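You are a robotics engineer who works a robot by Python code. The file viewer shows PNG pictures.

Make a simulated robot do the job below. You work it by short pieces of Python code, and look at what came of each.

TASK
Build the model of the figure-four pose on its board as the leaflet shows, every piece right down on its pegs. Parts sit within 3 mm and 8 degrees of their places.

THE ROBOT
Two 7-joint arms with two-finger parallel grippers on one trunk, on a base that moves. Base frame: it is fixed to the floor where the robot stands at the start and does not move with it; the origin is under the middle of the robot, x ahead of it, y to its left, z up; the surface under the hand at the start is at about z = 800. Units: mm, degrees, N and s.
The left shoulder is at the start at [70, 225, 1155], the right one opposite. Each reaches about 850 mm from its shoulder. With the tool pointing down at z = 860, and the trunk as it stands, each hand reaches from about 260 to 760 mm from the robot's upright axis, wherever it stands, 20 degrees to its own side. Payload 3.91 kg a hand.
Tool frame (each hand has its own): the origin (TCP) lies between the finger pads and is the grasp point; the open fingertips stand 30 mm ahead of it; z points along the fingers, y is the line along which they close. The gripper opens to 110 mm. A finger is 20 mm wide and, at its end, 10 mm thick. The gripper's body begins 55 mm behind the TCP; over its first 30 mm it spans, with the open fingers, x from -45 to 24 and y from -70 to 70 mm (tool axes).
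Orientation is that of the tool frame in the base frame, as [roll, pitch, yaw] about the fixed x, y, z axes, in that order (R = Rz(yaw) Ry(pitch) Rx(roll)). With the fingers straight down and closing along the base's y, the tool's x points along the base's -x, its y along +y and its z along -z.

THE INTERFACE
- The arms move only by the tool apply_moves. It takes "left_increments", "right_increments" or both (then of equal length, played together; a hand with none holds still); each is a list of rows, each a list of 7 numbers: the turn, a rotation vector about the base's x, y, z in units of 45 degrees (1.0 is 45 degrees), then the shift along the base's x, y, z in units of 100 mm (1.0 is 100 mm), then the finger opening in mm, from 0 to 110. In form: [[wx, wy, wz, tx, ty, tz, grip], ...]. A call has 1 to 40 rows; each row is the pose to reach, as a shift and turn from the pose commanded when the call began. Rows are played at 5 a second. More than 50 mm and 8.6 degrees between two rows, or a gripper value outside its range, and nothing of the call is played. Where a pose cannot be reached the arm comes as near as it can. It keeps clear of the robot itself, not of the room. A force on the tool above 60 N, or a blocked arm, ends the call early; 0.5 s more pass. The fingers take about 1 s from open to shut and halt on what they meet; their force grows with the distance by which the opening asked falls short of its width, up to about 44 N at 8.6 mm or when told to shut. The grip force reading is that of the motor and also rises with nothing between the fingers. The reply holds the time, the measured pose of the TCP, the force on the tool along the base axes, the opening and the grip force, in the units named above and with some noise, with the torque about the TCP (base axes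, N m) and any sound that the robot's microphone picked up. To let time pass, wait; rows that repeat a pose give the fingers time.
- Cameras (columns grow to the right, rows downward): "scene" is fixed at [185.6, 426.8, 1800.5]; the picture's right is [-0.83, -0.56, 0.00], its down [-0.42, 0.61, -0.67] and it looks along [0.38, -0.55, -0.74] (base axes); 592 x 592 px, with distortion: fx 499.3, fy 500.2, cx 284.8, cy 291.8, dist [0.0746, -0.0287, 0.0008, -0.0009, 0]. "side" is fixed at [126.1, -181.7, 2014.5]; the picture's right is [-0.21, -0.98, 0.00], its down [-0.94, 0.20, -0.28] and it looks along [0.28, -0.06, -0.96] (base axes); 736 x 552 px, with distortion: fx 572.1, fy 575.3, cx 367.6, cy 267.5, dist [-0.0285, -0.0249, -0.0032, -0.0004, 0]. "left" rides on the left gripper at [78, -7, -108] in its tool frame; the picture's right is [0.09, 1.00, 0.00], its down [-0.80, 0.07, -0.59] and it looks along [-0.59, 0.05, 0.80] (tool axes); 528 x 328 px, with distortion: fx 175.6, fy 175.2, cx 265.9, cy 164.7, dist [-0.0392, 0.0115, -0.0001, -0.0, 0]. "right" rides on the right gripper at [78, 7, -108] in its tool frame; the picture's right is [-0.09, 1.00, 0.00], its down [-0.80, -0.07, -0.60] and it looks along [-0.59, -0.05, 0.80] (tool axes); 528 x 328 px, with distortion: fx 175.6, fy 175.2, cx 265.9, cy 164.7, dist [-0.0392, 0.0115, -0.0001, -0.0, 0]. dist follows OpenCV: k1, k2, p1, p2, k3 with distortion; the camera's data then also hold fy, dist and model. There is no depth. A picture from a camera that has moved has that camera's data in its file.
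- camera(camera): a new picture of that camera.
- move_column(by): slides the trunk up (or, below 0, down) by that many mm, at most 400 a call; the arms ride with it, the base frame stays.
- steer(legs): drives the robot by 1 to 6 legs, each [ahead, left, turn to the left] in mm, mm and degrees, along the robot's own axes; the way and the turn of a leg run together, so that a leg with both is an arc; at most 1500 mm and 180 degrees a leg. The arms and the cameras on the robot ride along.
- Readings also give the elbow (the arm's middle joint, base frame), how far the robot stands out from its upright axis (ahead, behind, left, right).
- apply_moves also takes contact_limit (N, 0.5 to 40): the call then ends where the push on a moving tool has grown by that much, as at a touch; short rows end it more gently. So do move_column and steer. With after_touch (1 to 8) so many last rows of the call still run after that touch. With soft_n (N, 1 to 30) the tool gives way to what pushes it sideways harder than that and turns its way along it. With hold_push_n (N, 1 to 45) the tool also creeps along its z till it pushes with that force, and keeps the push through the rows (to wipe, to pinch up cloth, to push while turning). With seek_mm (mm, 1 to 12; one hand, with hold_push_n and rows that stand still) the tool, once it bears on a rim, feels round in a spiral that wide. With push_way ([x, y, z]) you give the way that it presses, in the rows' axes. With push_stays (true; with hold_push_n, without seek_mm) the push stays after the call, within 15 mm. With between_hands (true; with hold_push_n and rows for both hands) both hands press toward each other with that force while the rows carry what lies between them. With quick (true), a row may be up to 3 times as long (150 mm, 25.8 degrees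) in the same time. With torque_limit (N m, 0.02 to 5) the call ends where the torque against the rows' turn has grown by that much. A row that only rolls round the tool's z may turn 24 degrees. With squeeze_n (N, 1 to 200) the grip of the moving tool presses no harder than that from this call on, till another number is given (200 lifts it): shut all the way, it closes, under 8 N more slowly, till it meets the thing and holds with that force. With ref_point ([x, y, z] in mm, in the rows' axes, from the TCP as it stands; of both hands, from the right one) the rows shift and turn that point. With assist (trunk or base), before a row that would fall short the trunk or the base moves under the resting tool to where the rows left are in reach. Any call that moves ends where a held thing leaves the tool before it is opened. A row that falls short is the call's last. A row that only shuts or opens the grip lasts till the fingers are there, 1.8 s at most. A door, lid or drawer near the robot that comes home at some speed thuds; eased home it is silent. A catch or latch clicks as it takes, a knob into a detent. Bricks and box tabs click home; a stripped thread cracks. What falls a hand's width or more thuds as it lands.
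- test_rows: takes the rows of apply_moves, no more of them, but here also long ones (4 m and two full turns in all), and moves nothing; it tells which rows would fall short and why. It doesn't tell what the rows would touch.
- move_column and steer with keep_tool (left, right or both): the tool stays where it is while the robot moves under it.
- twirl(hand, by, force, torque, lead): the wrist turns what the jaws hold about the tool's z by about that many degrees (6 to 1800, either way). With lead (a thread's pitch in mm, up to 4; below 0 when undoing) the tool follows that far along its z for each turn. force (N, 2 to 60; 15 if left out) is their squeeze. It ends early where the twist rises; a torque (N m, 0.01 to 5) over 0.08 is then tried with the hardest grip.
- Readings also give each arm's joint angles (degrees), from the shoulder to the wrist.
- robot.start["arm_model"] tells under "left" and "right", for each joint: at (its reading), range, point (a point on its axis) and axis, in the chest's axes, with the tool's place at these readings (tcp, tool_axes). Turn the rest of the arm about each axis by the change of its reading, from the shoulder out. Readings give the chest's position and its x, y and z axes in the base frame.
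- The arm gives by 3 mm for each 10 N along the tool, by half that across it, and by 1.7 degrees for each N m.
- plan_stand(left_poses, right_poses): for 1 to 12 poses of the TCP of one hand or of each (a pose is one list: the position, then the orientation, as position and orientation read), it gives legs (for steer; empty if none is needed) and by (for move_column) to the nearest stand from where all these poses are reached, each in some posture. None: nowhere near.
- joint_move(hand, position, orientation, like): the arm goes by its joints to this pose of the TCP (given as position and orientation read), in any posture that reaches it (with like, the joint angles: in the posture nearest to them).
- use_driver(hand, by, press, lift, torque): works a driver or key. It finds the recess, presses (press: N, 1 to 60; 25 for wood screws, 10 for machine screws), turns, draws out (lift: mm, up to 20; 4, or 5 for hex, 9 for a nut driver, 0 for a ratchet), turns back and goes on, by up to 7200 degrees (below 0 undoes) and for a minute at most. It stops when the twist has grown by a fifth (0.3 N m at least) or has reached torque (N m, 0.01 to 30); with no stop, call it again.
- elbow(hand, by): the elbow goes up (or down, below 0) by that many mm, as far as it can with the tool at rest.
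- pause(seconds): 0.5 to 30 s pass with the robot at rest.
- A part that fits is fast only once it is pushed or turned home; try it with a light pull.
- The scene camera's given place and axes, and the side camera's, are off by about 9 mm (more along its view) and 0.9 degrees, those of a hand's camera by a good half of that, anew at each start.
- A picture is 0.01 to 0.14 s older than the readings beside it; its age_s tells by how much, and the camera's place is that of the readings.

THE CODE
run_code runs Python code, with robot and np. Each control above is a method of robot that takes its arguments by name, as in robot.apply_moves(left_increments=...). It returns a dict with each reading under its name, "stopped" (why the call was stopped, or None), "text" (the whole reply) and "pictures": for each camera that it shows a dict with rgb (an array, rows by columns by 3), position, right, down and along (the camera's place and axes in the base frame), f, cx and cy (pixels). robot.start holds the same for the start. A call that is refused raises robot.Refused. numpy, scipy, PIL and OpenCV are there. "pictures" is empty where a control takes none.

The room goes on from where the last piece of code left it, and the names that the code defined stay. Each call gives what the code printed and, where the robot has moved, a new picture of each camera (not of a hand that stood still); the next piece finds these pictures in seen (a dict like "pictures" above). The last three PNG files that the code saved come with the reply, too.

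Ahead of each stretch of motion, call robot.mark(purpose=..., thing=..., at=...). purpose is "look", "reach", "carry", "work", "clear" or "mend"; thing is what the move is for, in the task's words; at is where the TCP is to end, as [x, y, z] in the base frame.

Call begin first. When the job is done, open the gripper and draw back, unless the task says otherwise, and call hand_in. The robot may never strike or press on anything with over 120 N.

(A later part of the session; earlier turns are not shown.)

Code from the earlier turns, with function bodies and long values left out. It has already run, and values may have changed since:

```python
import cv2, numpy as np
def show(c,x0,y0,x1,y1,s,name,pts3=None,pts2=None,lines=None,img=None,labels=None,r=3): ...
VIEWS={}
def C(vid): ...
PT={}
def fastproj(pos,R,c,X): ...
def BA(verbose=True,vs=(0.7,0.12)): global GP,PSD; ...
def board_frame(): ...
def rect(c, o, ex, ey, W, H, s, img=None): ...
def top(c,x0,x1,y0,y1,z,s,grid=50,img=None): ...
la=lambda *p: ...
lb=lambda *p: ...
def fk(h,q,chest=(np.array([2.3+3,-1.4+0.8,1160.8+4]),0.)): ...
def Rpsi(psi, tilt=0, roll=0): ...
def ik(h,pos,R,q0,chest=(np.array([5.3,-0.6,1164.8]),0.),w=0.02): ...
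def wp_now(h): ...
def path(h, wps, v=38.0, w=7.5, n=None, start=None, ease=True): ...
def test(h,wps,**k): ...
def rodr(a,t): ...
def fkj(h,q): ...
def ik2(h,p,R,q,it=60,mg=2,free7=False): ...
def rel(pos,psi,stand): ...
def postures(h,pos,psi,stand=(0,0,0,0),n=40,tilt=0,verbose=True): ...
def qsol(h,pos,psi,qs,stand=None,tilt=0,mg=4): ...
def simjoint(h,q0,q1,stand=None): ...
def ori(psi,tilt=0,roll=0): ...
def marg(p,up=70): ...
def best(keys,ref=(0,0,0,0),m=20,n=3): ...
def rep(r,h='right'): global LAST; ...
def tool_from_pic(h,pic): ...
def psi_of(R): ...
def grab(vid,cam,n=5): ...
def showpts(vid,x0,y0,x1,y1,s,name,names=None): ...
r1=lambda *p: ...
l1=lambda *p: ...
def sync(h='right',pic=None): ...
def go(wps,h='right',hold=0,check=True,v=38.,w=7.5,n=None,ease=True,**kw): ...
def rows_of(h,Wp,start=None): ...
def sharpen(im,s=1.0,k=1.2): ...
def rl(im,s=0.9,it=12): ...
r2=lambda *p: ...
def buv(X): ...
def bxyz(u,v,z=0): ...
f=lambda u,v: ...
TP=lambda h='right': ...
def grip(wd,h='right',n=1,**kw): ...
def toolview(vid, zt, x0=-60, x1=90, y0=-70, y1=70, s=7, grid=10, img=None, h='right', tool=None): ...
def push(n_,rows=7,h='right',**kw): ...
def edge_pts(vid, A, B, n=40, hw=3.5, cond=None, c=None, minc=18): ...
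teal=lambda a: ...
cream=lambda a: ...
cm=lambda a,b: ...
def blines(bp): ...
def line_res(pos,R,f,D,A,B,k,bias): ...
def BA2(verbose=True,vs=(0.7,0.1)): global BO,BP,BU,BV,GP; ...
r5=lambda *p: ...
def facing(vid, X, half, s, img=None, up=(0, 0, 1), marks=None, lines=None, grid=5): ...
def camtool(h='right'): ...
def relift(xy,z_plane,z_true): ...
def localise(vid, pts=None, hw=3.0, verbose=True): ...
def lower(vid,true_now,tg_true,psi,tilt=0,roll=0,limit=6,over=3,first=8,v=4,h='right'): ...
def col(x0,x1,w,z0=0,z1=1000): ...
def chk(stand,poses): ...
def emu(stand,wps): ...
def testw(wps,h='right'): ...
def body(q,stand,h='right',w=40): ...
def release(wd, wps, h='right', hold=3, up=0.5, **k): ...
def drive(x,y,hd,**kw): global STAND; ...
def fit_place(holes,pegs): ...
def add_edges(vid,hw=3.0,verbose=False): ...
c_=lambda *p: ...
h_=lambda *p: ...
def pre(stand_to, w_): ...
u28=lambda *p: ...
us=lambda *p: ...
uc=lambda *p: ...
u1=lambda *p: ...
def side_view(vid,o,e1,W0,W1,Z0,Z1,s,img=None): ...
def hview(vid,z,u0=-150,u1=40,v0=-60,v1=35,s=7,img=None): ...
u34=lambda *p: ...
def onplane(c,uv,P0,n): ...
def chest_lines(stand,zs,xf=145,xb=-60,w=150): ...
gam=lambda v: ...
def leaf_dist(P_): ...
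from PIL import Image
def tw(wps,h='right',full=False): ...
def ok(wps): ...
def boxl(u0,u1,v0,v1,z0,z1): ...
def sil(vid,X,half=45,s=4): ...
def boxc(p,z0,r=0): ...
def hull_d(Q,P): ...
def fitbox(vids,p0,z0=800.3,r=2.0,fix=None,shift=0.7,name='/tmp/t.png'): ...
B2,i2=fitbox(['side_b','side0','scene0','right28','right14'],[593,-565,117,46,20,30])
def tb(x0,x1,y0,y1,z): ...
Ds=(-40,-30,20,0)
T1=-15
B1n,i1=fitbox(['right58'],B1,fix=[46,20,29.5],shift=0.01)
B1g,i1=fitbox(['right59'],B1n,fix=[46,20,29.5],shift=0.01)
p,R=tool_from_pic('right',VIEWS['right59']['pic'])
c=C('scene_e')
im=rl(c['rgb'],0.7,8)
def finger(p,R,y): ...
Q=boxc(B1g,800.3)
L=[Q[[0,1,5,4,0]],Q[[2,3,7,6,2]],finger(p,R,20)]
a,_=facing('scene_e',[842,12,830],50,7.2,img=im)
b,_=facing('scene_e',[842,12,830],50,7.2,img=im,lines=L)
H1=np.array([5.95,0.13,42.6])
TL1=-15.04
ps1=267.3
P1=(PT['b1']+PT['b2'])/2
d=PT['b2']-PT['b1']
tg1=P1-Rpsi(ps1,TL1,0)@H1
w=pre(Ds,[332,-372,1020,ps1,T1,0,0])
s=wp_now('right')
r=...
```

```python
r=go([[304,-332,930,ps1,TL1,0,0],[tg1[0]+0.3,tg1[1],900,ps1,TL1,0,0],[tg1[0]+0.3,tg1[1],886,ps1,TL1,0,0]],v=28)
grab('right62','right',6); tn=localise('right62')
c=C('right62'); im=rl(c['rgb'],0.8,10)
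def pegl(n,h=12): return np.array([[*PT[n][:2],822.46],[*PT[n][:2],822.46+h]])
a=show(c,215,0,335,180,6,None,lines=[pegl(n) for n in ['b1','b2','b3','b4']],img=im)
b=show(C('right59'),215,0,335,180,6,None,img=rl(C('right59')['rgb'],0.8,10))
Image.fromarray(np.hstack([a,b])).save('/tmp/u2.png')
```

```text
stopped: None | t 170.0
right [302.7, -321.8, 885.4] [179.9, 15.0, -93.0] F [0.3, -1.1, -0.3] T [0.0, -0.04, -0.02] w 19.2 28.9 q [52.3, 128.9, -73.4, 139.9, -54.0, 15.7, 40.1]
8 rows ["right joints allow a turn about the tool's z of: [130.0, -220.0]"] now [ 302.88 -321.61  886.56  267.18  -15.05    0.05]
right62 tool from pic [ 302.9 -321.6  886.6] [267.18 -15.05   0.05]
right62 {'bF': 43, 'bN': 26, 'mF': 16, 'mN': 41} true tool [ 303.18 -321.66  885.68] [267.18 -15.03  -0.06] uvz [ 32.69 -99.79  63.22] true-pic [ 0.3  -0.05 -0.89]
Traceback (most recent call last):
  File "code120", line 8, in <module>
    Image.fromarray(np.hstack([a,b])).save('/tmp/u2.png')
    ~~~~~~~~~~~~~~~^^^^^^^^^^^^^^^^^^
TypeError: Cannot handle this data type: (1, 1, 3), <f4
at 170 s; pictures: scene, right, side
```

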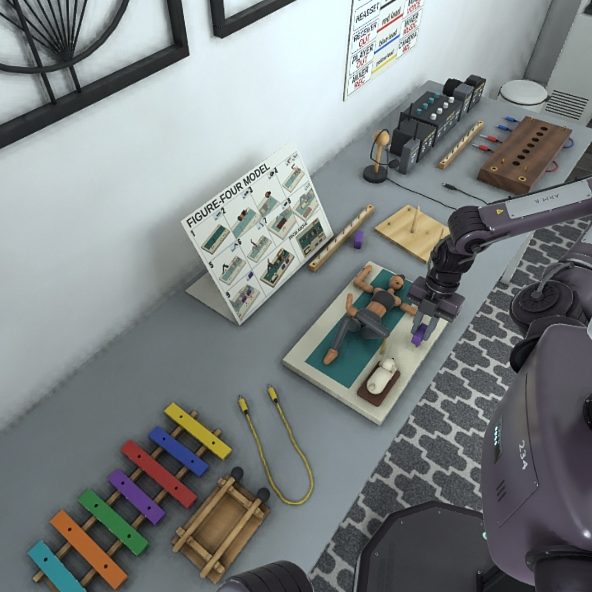

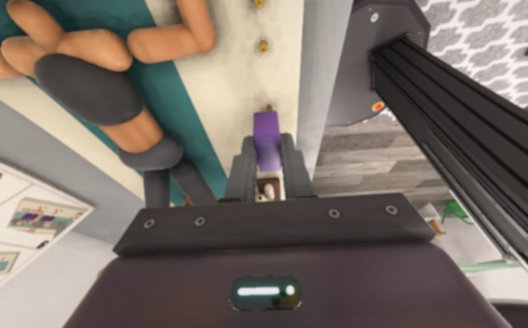

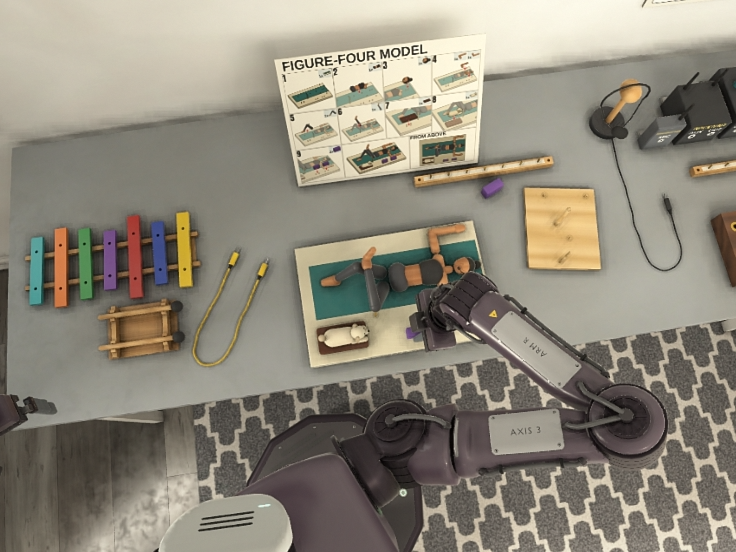

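```python
u8=lambda a:np.clip(a,0,255).astype(np.uint8)
Image.fromarray(u8(np.hstack([a,b]))).save('/tmp/u2.png')
print(robot.start['arm_model']['right'])
```

```text
{'at': [28.32, 128.25, -25.04, 125.62, -75.91, 31.52, 111.94], 'range': [[-66.0, 170.0], [-23.0, 147.0], [-147.0, 147.0], [2.0, 144.0], [-84.0, 84.0], [-115.0, 115.0], [-172.0, 172.0]], 'point': [[67.1, -154.4, -5.4], [67.1, -224.4, -5.3], [40.5, -295.1, 43.7], [-2.3, -465.1, 160.9], [274.2, -411.4, 113.3], [289.1, -447.7, 49.5], [289.3, -447.7, -5.5]], 'axis': [[0.0, -1.0, 0.0005], [-0.8791, -0.0002, -0.4766], [-0.2951, -0.785, 0.5446], [0.0329, 0.5613, 0.8269], [0.3162, -0.7907, 0.5242], [0.9276, 0.3735, 0.0038], [0.0042, -0.0001, -1.0]], 'slides': [False, False, False, False, False, False, False], 'tcp': [289.9, -447.7, -140.5], 'tool_axes': [[-1.0, 0.0, -0.0042], [0.0, 1.0, -0.0001], [0.0042, -0.0001, -1.0]]}
at 170 s; pictures: u2.png
```

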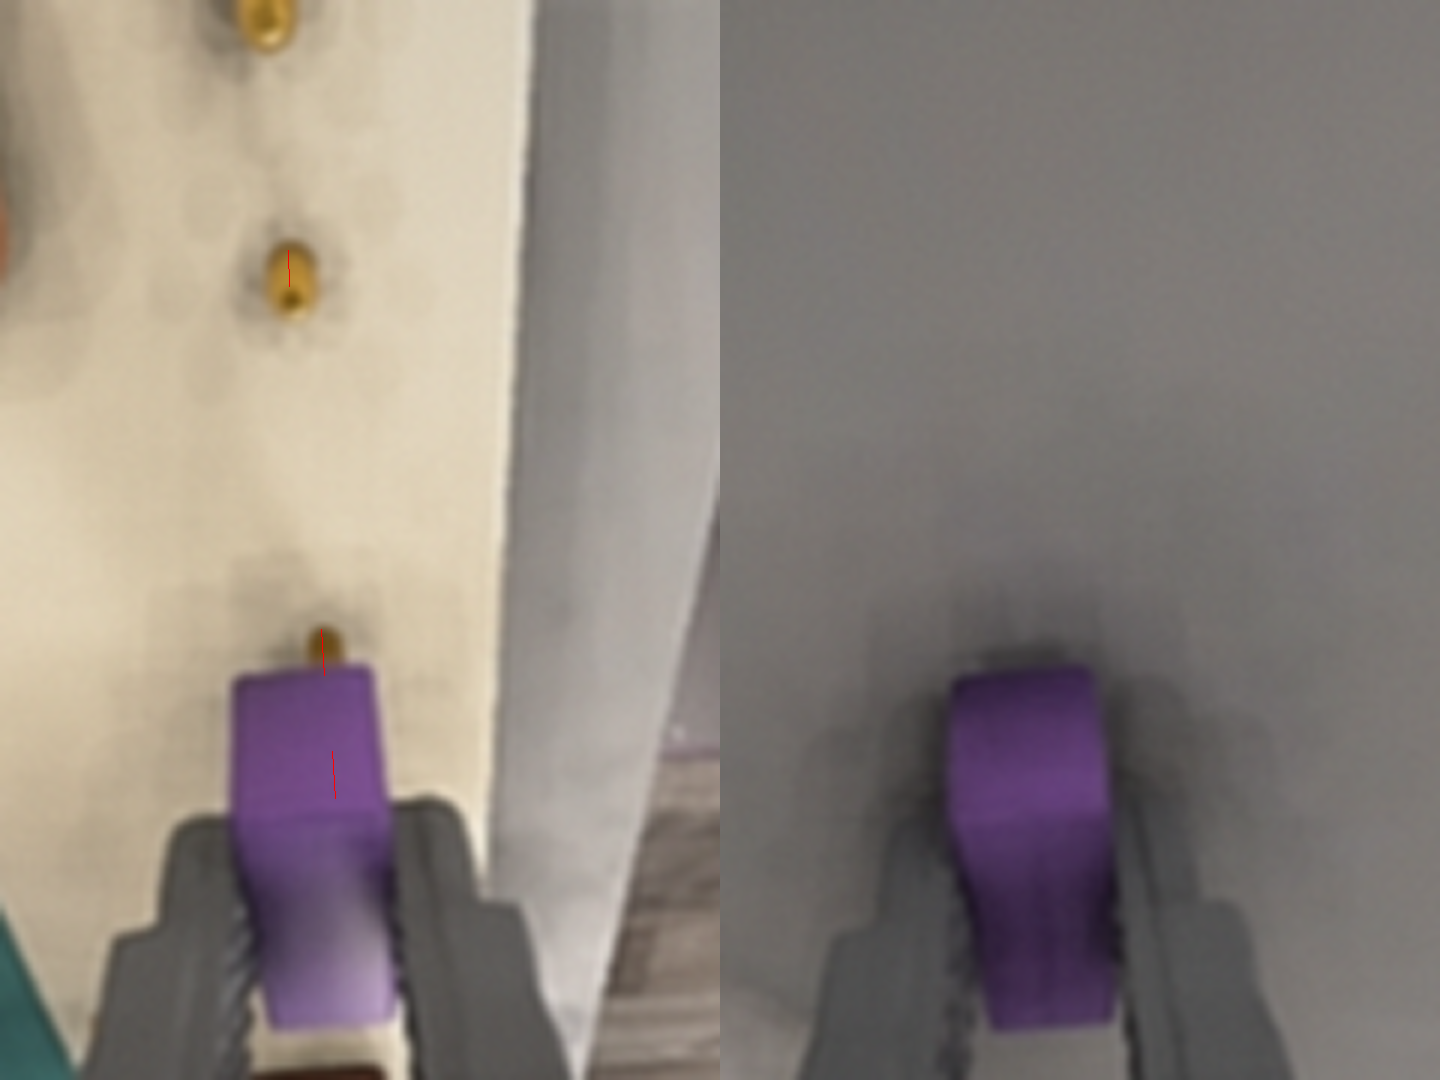

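```python
c=C('right62'); im=rl(c['rgb'],0.8,10)
def btop(c,u0,u1,v0,v1,z,s,img,marks=()):
    eu=bxyz(1,0,0)-bxyz(0,0,0); ev=bxyz(0,1,0)-bxyz(0,0,0)
    a=np.ascontiguousarray(u8(rect(c,bxyz(u0,v1,z),eu,-ev,u1-u0,v1-v0,s,img)))
    for n in marks:
        q=buv(PT[n]); cv2.circle(a,(int(round((q[0]-u0)*s*16)),int(round((v1-q[1])*s*16))),int(3.0*s*16),(255,0,0),1,cv2.LINE_AA,4); cv2.drawMarker(a,(int(round((q[0]-u0)*s)),int(round((v1-q[1])*s))),(0,0,255),cv2.MARKER_CROSS,9,1)
    return a
nm=['b1','b2','b3','b4']
c61=C('right61'); im61=rl(c61['rgb'],0.8,10)
Image.fromarray(np.vstack([btop(c,5,130,-112,-93,0,14,im,nm),btop(c,5,130,-112,-93,12,14,im,nm),btop(c61,5,130,-112,-93,0,14,im61,nm),btop(c61,5,130,-112,-93,6,14,im61,nm)])).save('/tmp/u3.png')
```

```text
at 170 s; pictures: u3.png
```

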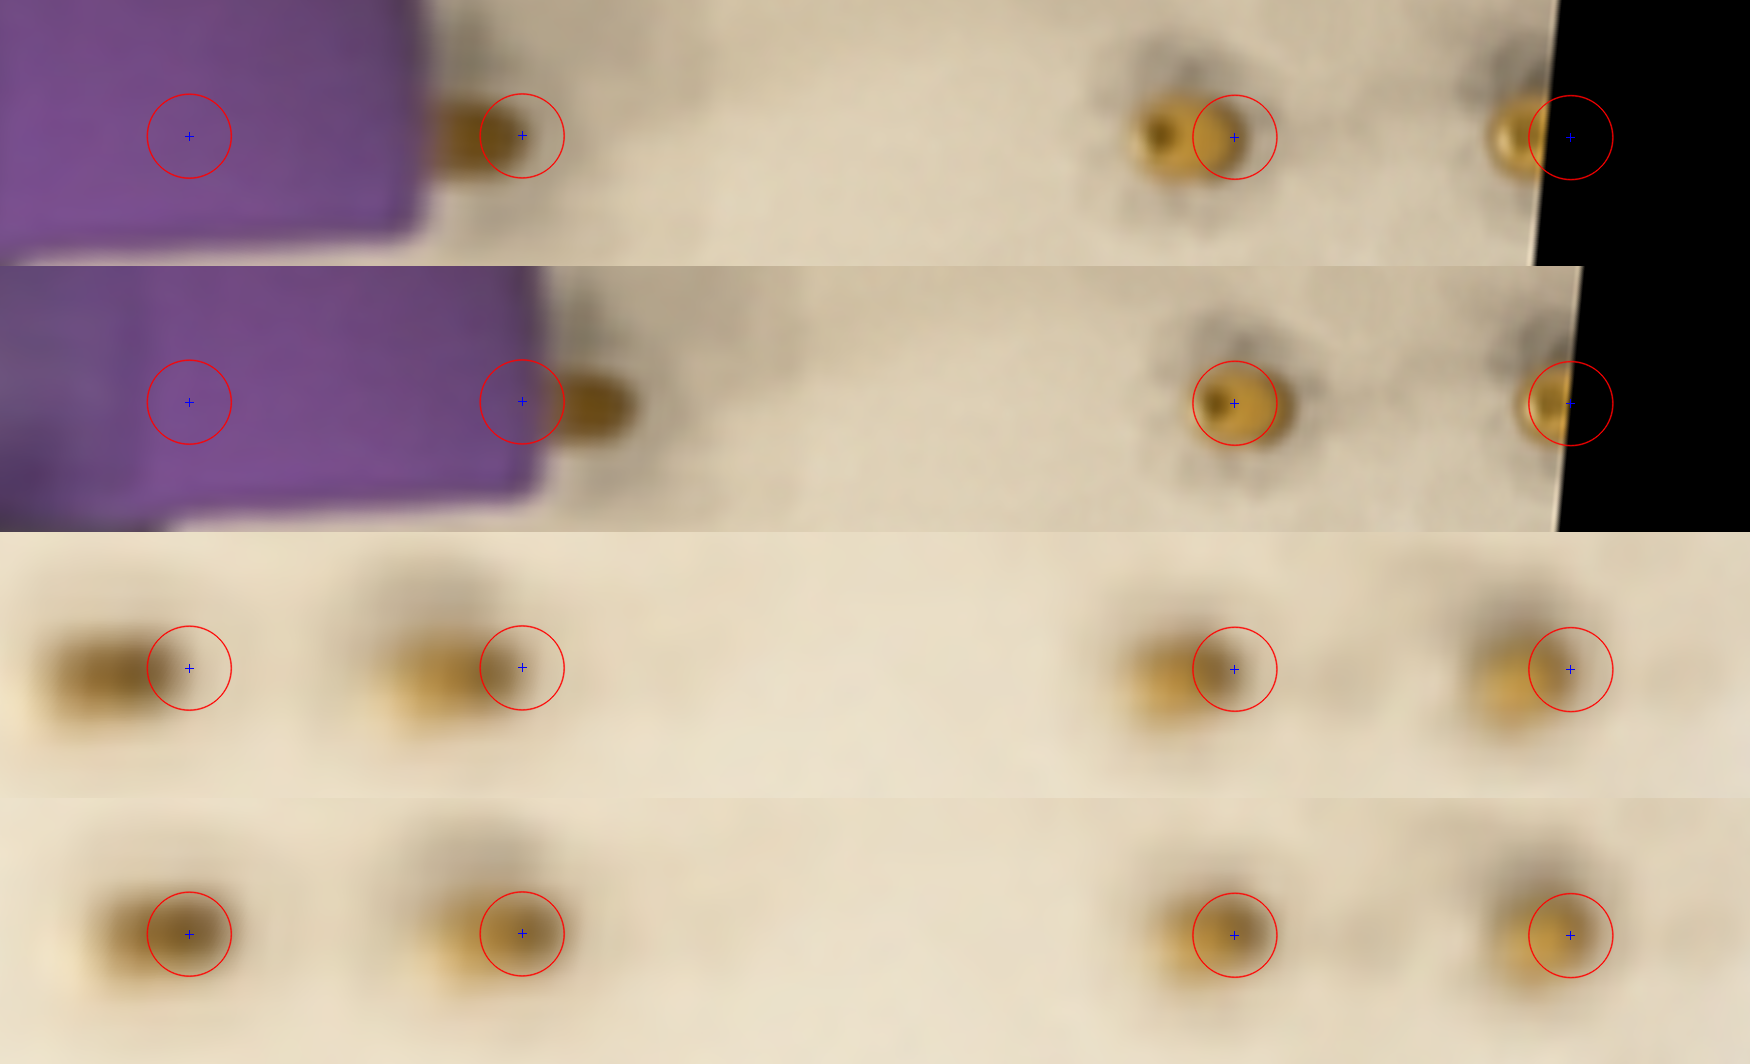

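```python
eu=bxyz(1,0,0)-bxyz(0,0,0); ev=bxyz(0,1,0)-bxyz(0,0,0)
tgv=tg1-1.8*eu-0.15*ev; print(tgv)
r=lower('right62',tn,tgv,ps1,TL1,0,first=4,limit=5)
grab('right63','right',6); tn=localise('right63')
c=C('right63'); im=rl(c['rgb'],0.8,10)
Image.fromarray(np.vstack([btop(c,5,130,-117,-88,0,14,im,nm),btop(c,5,130,-117,-88,12,14,im,nm)])).save('/tmp/u4.png')
```

```text
[ 300.21358562 -322.70668164  865.14471807]
stopped: stopped in row 8 (right hand): the force on the tool changed by as much as was asked; the commanded pose now lies on the row's line, as far along as the tool got | t 172.1
right [300.7, -324.3, 867.1] [180.0, 15.0, -93.0] F [1.1, 0.0, 1.9] T [0.03, -0.01, 0.01] w 19.2 29.2 q [51.1, 127.5, -77.2, 139.0, -51.1, 12.7, 38.5]
9 rows ["right joints allow a turn about the tool's z of: [130.0, -210.0]", "stopped in row 8 (right hand): the force on the tool changed by as much as was asked; the commanded pose now lies on the row's line, as far along as the tool got"] now [ 301.11 -324.25  867.3   267.2   -15.08   -0.07]
right63 tool from pic [ 301.1 -324.2  867.3] [267.2  -15.08  -0.07]
right63 {'bF': 39, 'bN': 22, 'mF': 5, 'mN': 43} true tool [ 300.05 -324.21  867.61] [267.22 -15.06  -0.12] uvz [  35.39 -102.79   45.15] true-pic [-1.06  0.04  0.31]
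at 172 s; pictures: scene, right, side, u4.png
```

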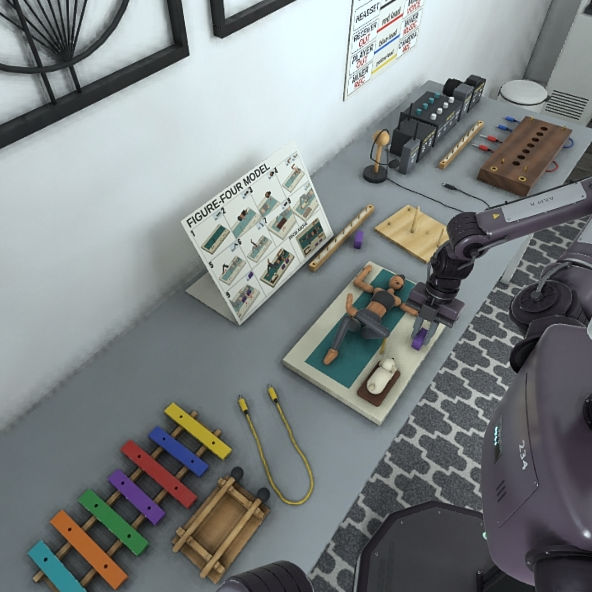

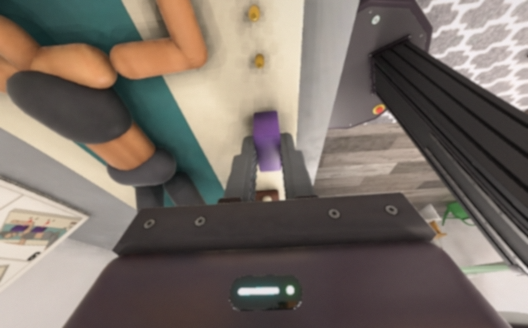

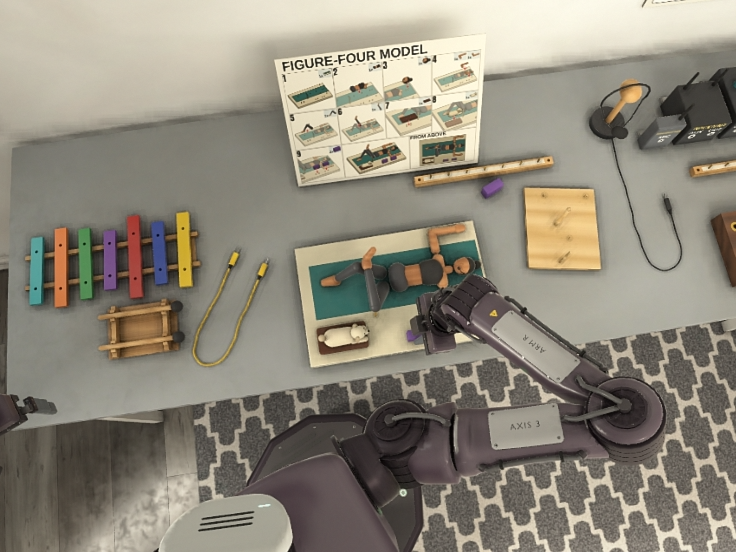

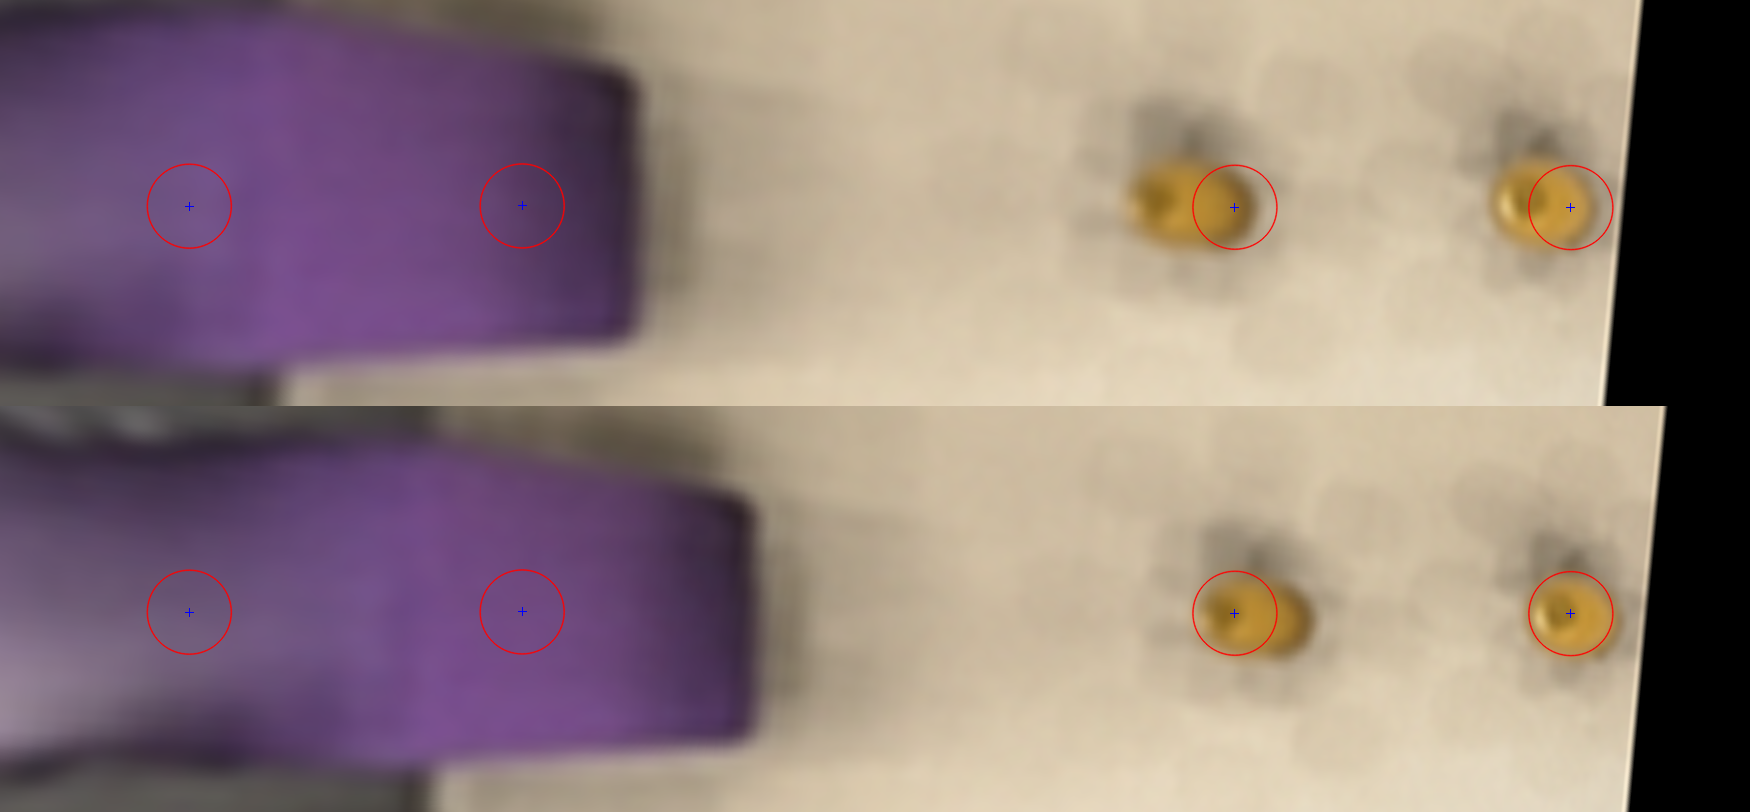

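```python
robot.mark(purpose='work',thing='block',at=[300.3,-324.3,865.5])
sync(); s=wp_now('right'); s2=list(s); s2[2]-=4.5
r=go([s2],v=2.0,ease=False,contact_limit=12)
grab('right64','right',6); tn=localise('right64')
c=C('right64'); im=rl(c['rgb'],0.8,10)
c3=C('right63'); im3=rl(c3['rgb'],0.8,10)
Image.fromarray(u8(np.hstack([show(c3,225,0,305,180,6,None,img=im3),show(c,225,0,305,180,6,None,img=im)]))).save('/tmp/u5.png')
```

```text
stopped: None | t 172.9
right [300.7, -324.1, 866.9] [180.0, 15.1, -93.0] F [0.5, -2.0, 11.1] T [0.07, 0.07, 0.07] w 19.2 29.0 q [51.0, 127.3, -77.3, 138.7, -50.9, 12.7, 38.4]
3 rows ["right joints allow a turn about the tool's z of: [130.0, -210.0]"] now [ 299.27 -324.58  867.66  267.21  -15.21    0.12]
right64 tool from pic [ 299.3 -324.6  867.7] [267.21 -15.21   0.12]
right64 {'bF': 38, 'bN': 23, 'mN': 42} true tool [ 300.06 -324.7   867.27] [267.21 -15.16  -0.04] uvz [  35.89 -102.75   44.81] true-pic [ 0.79 -0.13 -0.39]
at 173 s; pictures: scene, side, u5.png
```

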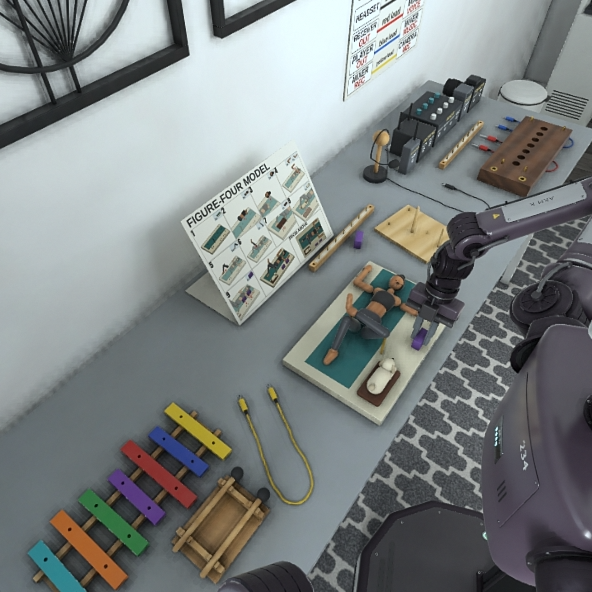

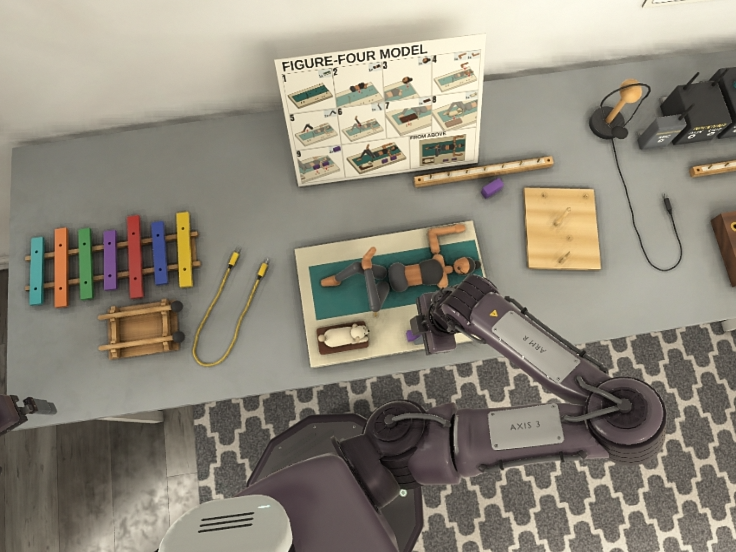

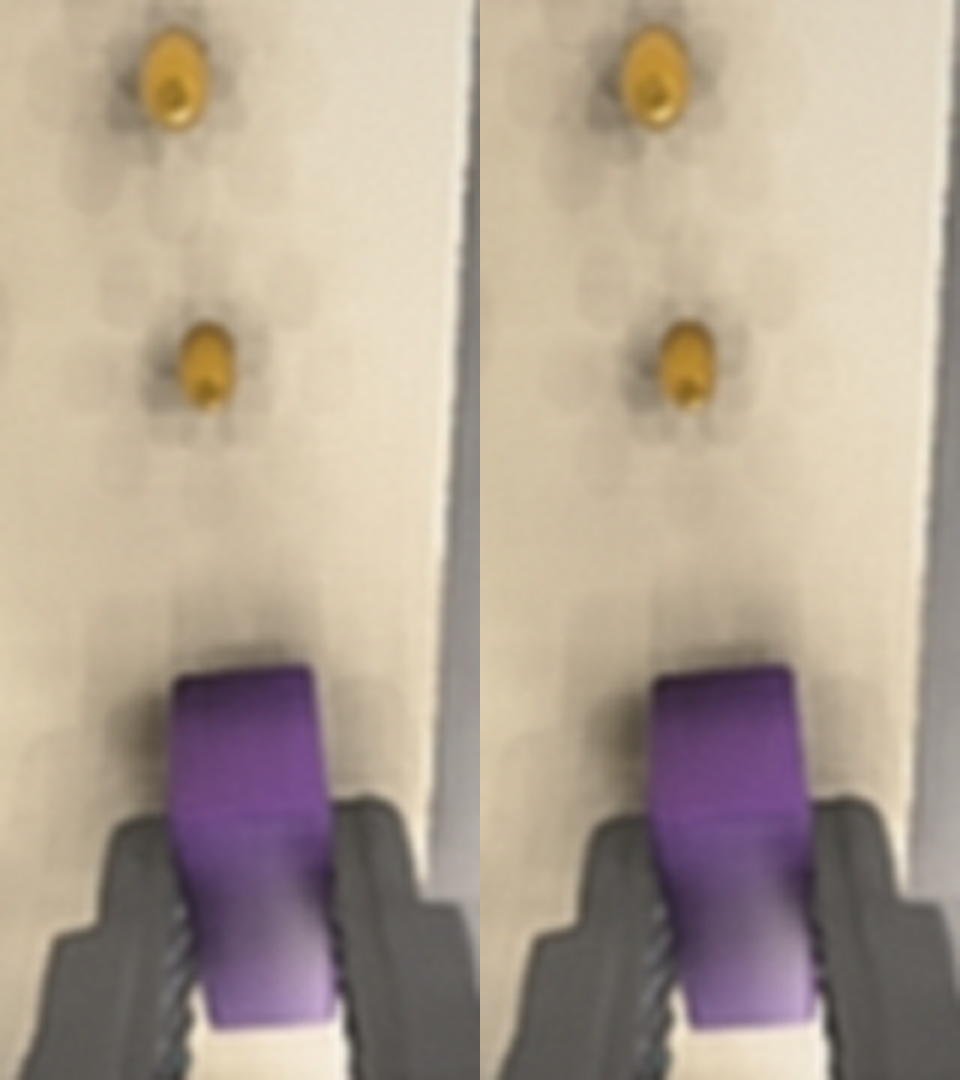

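```python
ims=[]
for vid,z in [('side_b',800.3),('side_b',818),('right28',800.3),('right14',800.3)]:
    ims.append(top(C(vid),560,670,-610,-520,z,5,10))
Image.fromarray(u8(np.hstack(ims))).save('/tmp/u6.png')
```

```text
at 173 s; pictures: u6.png
```

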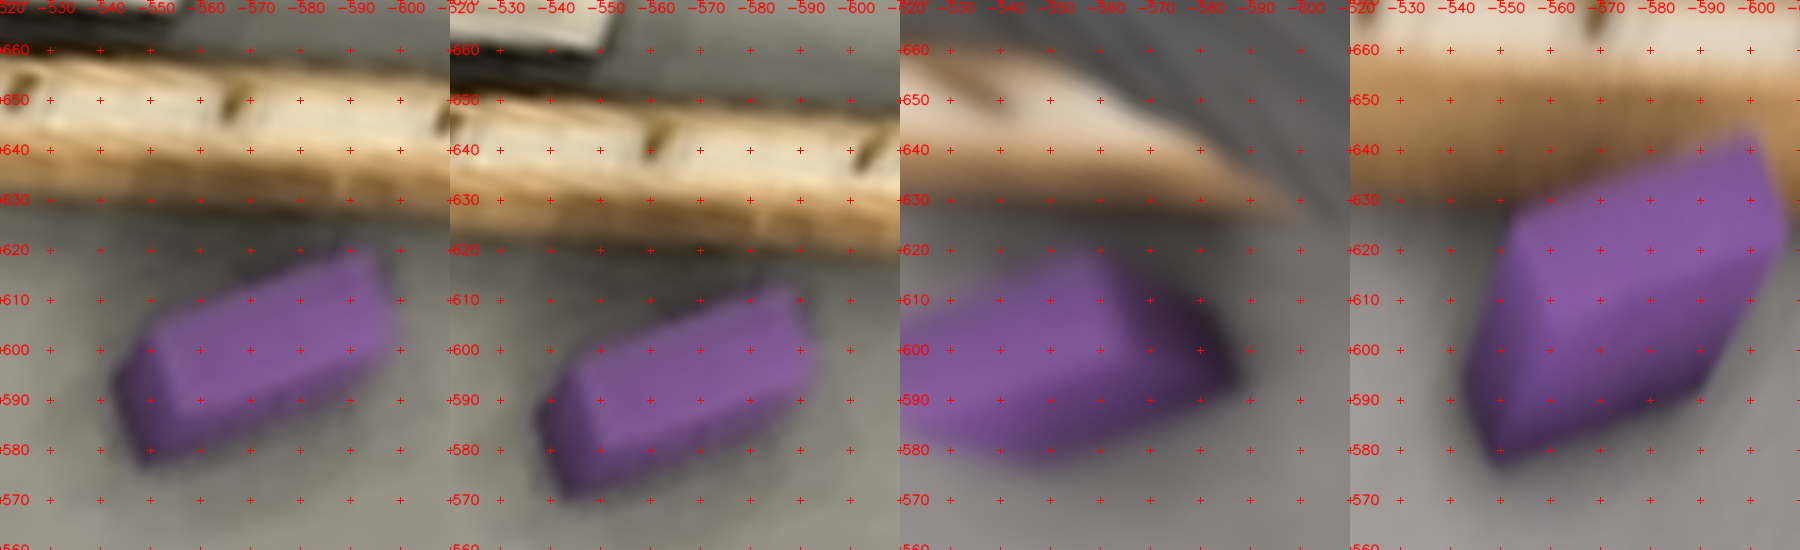

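```python
s=wp_now('right')
robot.mark(purpose='clear',thing='block',at=[300.0,-328.0,905.0])
r=release(32,[[s[0],s[1]-1,900,s[3],s[4],0,32],[350,-385,930,271,-11,0,32],[520,-515,925,285,-2,0,32],[591,-564,895,289.9,0,0,32]],v=38)
robot.mark(purpose='reach',thing='block',at=[592.9,-565.3,842.0])
grab('right65','right',6); grab('scene_f','scene',6); grab('side_f','side',6)
B2n,i2=fitbox(['right65'],[B2[0],B2[1],289.9,46,20,29.5],fix=[46,20,29.5],shift=0.01)
S1,i1=fitbox(['scene_f','side_f'],[P1[0],P1[1],267.3,46,20,29.5],z0=822.46,shift=0.3)
Image.fromarray(np.hstack([cv2.resize(i2,(600,600)),cv2.resize(i1,(1200,600))])).save('/tmp/u7.png')
```

```text
stopped: None | t 178.1
right [591.1, -563.7, 889.7] [179.5, -0.1, -69.9] F [0.0, -0.7, 0.5] T [0.03, -0.01, -0.02] w 32.3 0.1 q [-56.5, 121.7, 2.2, 46.9, -51.8, 49.9, -6.8]
17 rows now [ 591.26 -563.87  890.31  290.15    0.04   -0.38]
right65 tool from pic [ 591.3 -563.9  890.3] [290.15   0.04  -0.38]
[ 592.01 -565.19  290.14   45.89   20.03   29.47] [-0.  0.]
[ 300.8  -319.83  266.92   45.29   19.38   30.54] [ 0.1 -0.4 -0.2  0.1]
at 178 s; pictures: scene, right, side, u7.png
```

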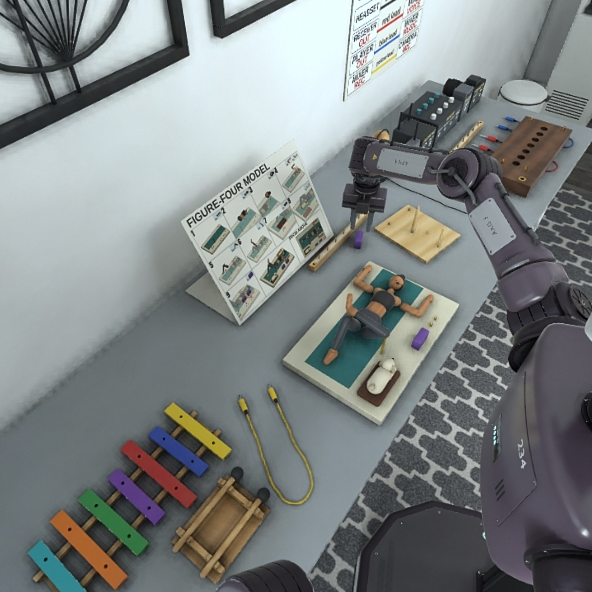

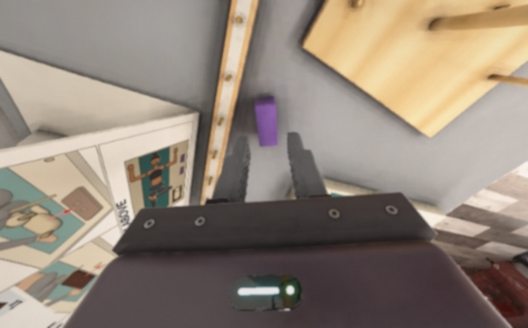

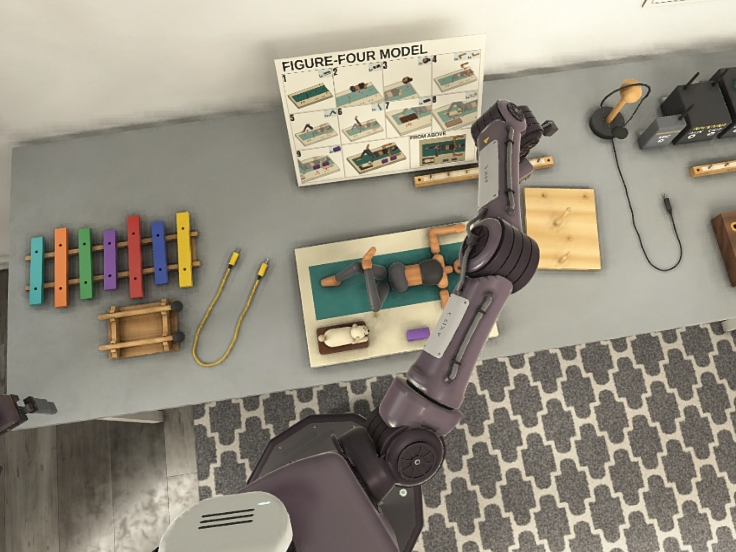

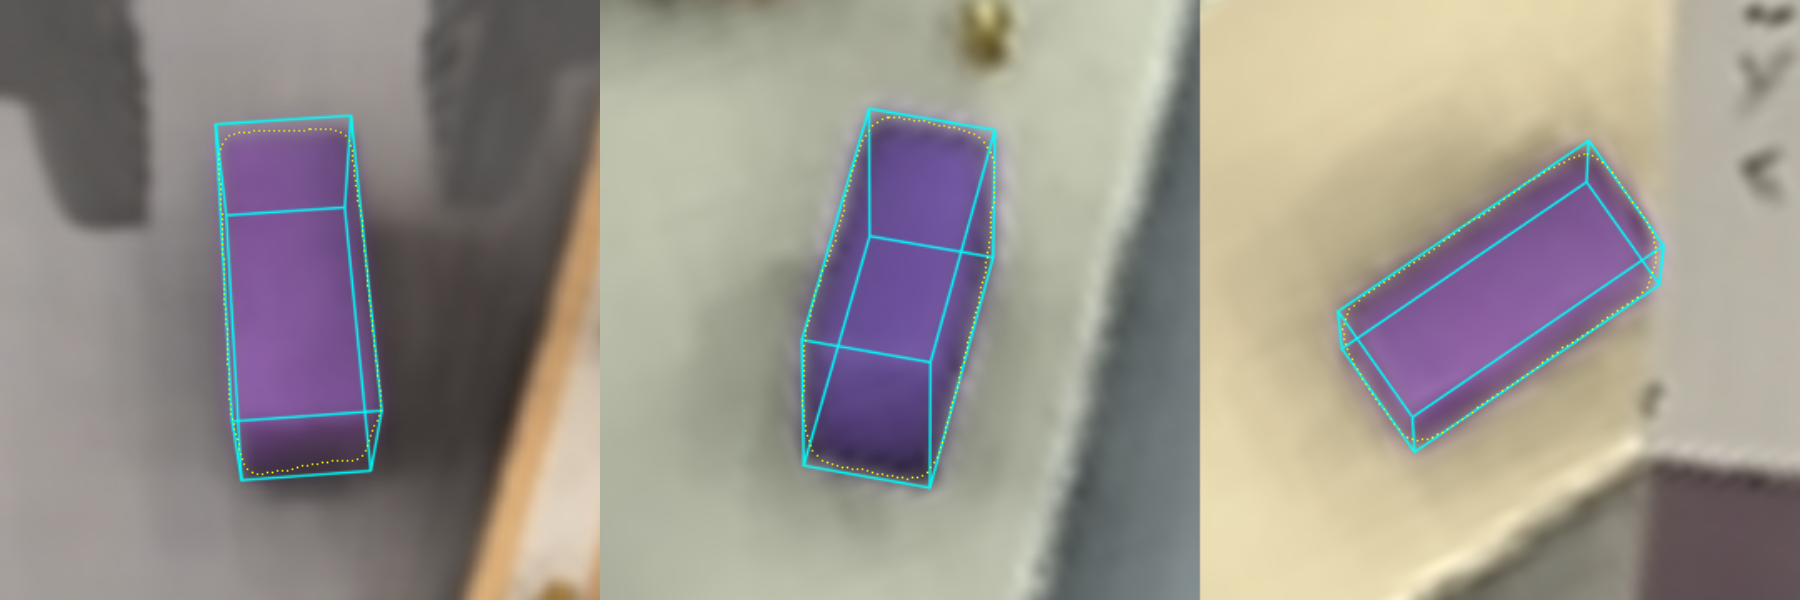

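```python
r=go([[592.1,-565.2,868,290.1,0,0,32],[592.1,-565.2,842.5,290.1,0,0,32]],v=20)
grab('right66','right',5)
B2m,i2=fitbox(['right66'],B2n,fix=[46,20,29.5],shift=0.01)
p,R=tool_from_pic('right',VIEWS['right66']['pic']); h_=R.T@(np.r_[B2m[:2],800.3]-p); print('block in tool',np.round(h_,2))
if r is not None and r['stopped'] is None and abs(h_[1])<3 and abs(h_[0])<4 and 38<h_[2]<46:
    r=grip(0,squeeze_n=30)
    grab('right67','right',6)
    B2g,i3=fitbox(['right67'],B2m,fix=[46,20,29.5],shift=0.01)
    p,R=tool_from_pic('right',VIEWS['right67']['pic']); H2=R.T@(np.r_[B2g[:2],800.3]-p); print('block bottom centre in tool',np.round(H2,2),'yaw rel',B2g[2]-psi_of(R)[0]%360, psi_of(R))
    Image.fromarray(np.hstack([cv2.resize(i2,(720,720)),cv2.resize(i3,(720,720))])).save('/tmp/u8.png')
```

```text
stopped: None | t 179.7
right [592.0, -566.4, 842.4] [-179.9, 0.1, -69.8] F [1.2, 0.7, -0.4] T [0.01, 0.02, 0.01] w 32.3 0.0 q [-65.4, 120.7, 4.6, 46.0, -41.2, 49.7, 0.6]
5 rows ["right joints allow a turn about the tool's z of: [170.0, -230.0]"] now [ 592.93 -565.24  843.04  290.23   -0.17    0.08]
right66 tool from pic [ 592.9 -565.2  843. ] [290.23  -0.17   0.08]
[ 592.45 -564.44  290.01   45.97   19.99   29.47] [-0.  0.]
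block in tool [-0.8   0.24 42.74]
stopped: None | t 181.3
right [590.8, -565.7, 841.5] [180.0, -0.3, -69.9] F [-0.1, -0.3, -0.9] T [0.01, 0.0, 0.03] w 19.7 26.4 q [-64.8, 120.6, 4.4, 46.5, -41.5, 49.0, 0.5]
now [ 591.03 -565.89  843.15  290.2     0.19    0.04]
right67 tool from pic [ 591.  -565.9  843.1] [290.2    0.19   0.04]
[ 590.6  -565.01  290.18   45.97   20.     29.47] [-0.  0.]
block bottom centre in tool [-1.12  0.12 42.84] yaw rel -0.027418783805728708 [290.20413099   0.19043466   0.04042997]
at 181 s; pictures: scene, right, side, u8.png
```

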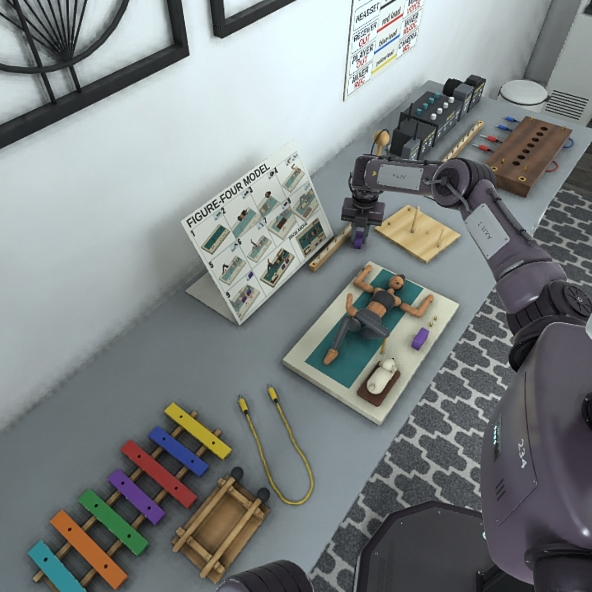

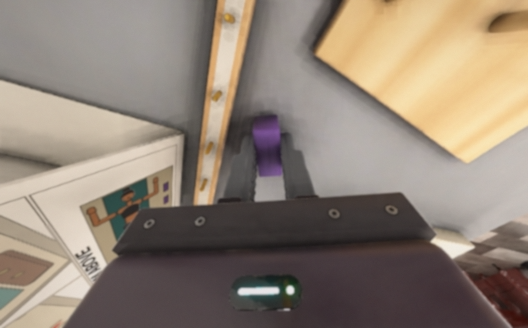

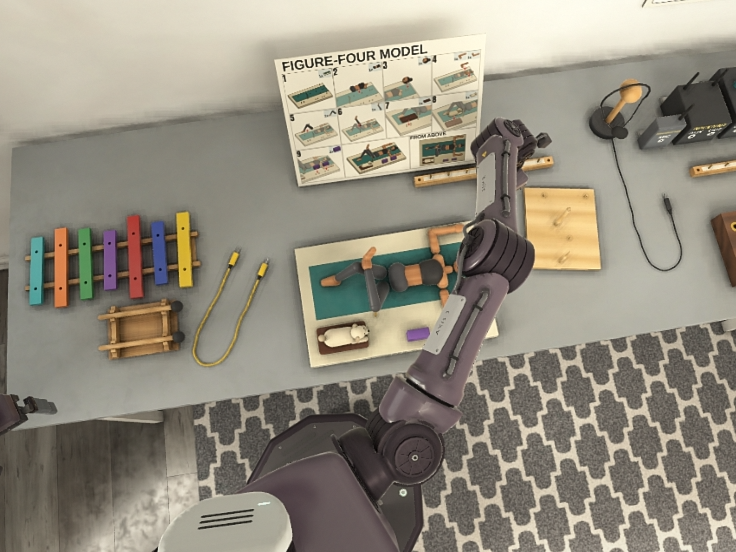

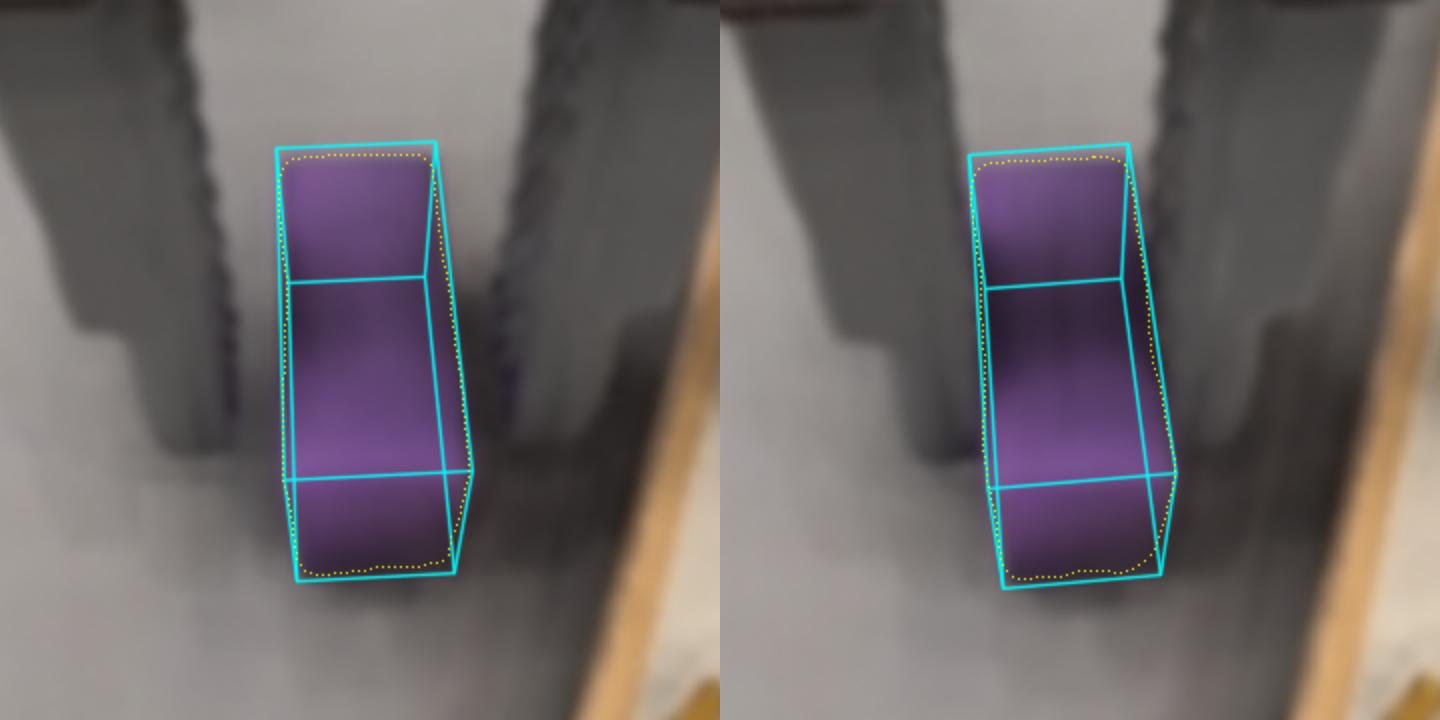

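```python
H2=np.array([-1.35,0.1,43.3]); P2=(PT['b3']+PT['b4'])/2; P2[2]=822.46
tg2=P2-Rpsi(267.3,0.1,0)@H2; print(tg2)
robot.mark(purpose='carry',thing='block',at=[float(a) for a in tg2])
s=wp_now('right')
r=go([[s[0]-2,s[1]+1,882,s[3],0,0,0],[470,-495,935,281,0,0,0],[318,-404,925,268.5,0,0,0],[tg2[0],tg2[1],903,267.3,0,0,0],[tg2[0],tg2[1],887,267.3,0,0,0]],v=36)
grab('right68','right',6); tn=localise('right68')
c=C('right68'); im=rl(c['rgb'],0.8,10)
Image.fromarray(np.vstack([btop(c,70,195,-117,-88,0,14,im,nm),btop(c,70,195,-117,-88,12,14,im,nm)])).save('/tmp/u9.png')
```

```text
[ 296.74694717 -395.18530221  865.76229024]
stopped: None | t 185.2
right [299.0, -394.6, 884.1] [-179.8, 0.0, -93.0] F [1.0, 0.5, -0.2] T [0.02, -0.01, -0.04] w 19.7 26.3 q [39.4, 132.8, -67.0, 137.8, -54.4, 8.4, 37.9]
14 rows ["right joints allow a turn about the tool's z of: [130.0, -210.0]"] now [ 299.87 -394.82  884.53  267.19   -0.02    0.08]
right68 tool from pic [ 299.9 -394.8  884.5] [267.19  -0.02   0.08]
right68 {'bF': 27, 'bR': 33, 'bN': 25, 'mF': 39, 'mR': 34, 'mN': 33} true tool [ 299.23 -394.39  884.33] [267.11   0.03   0.09] uvz [ 105.53 -100.24   61.87] true-pic [-0.64  0.43 -0.2 ]
at 185 s; pictures: scene, right, side, u9.png
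```

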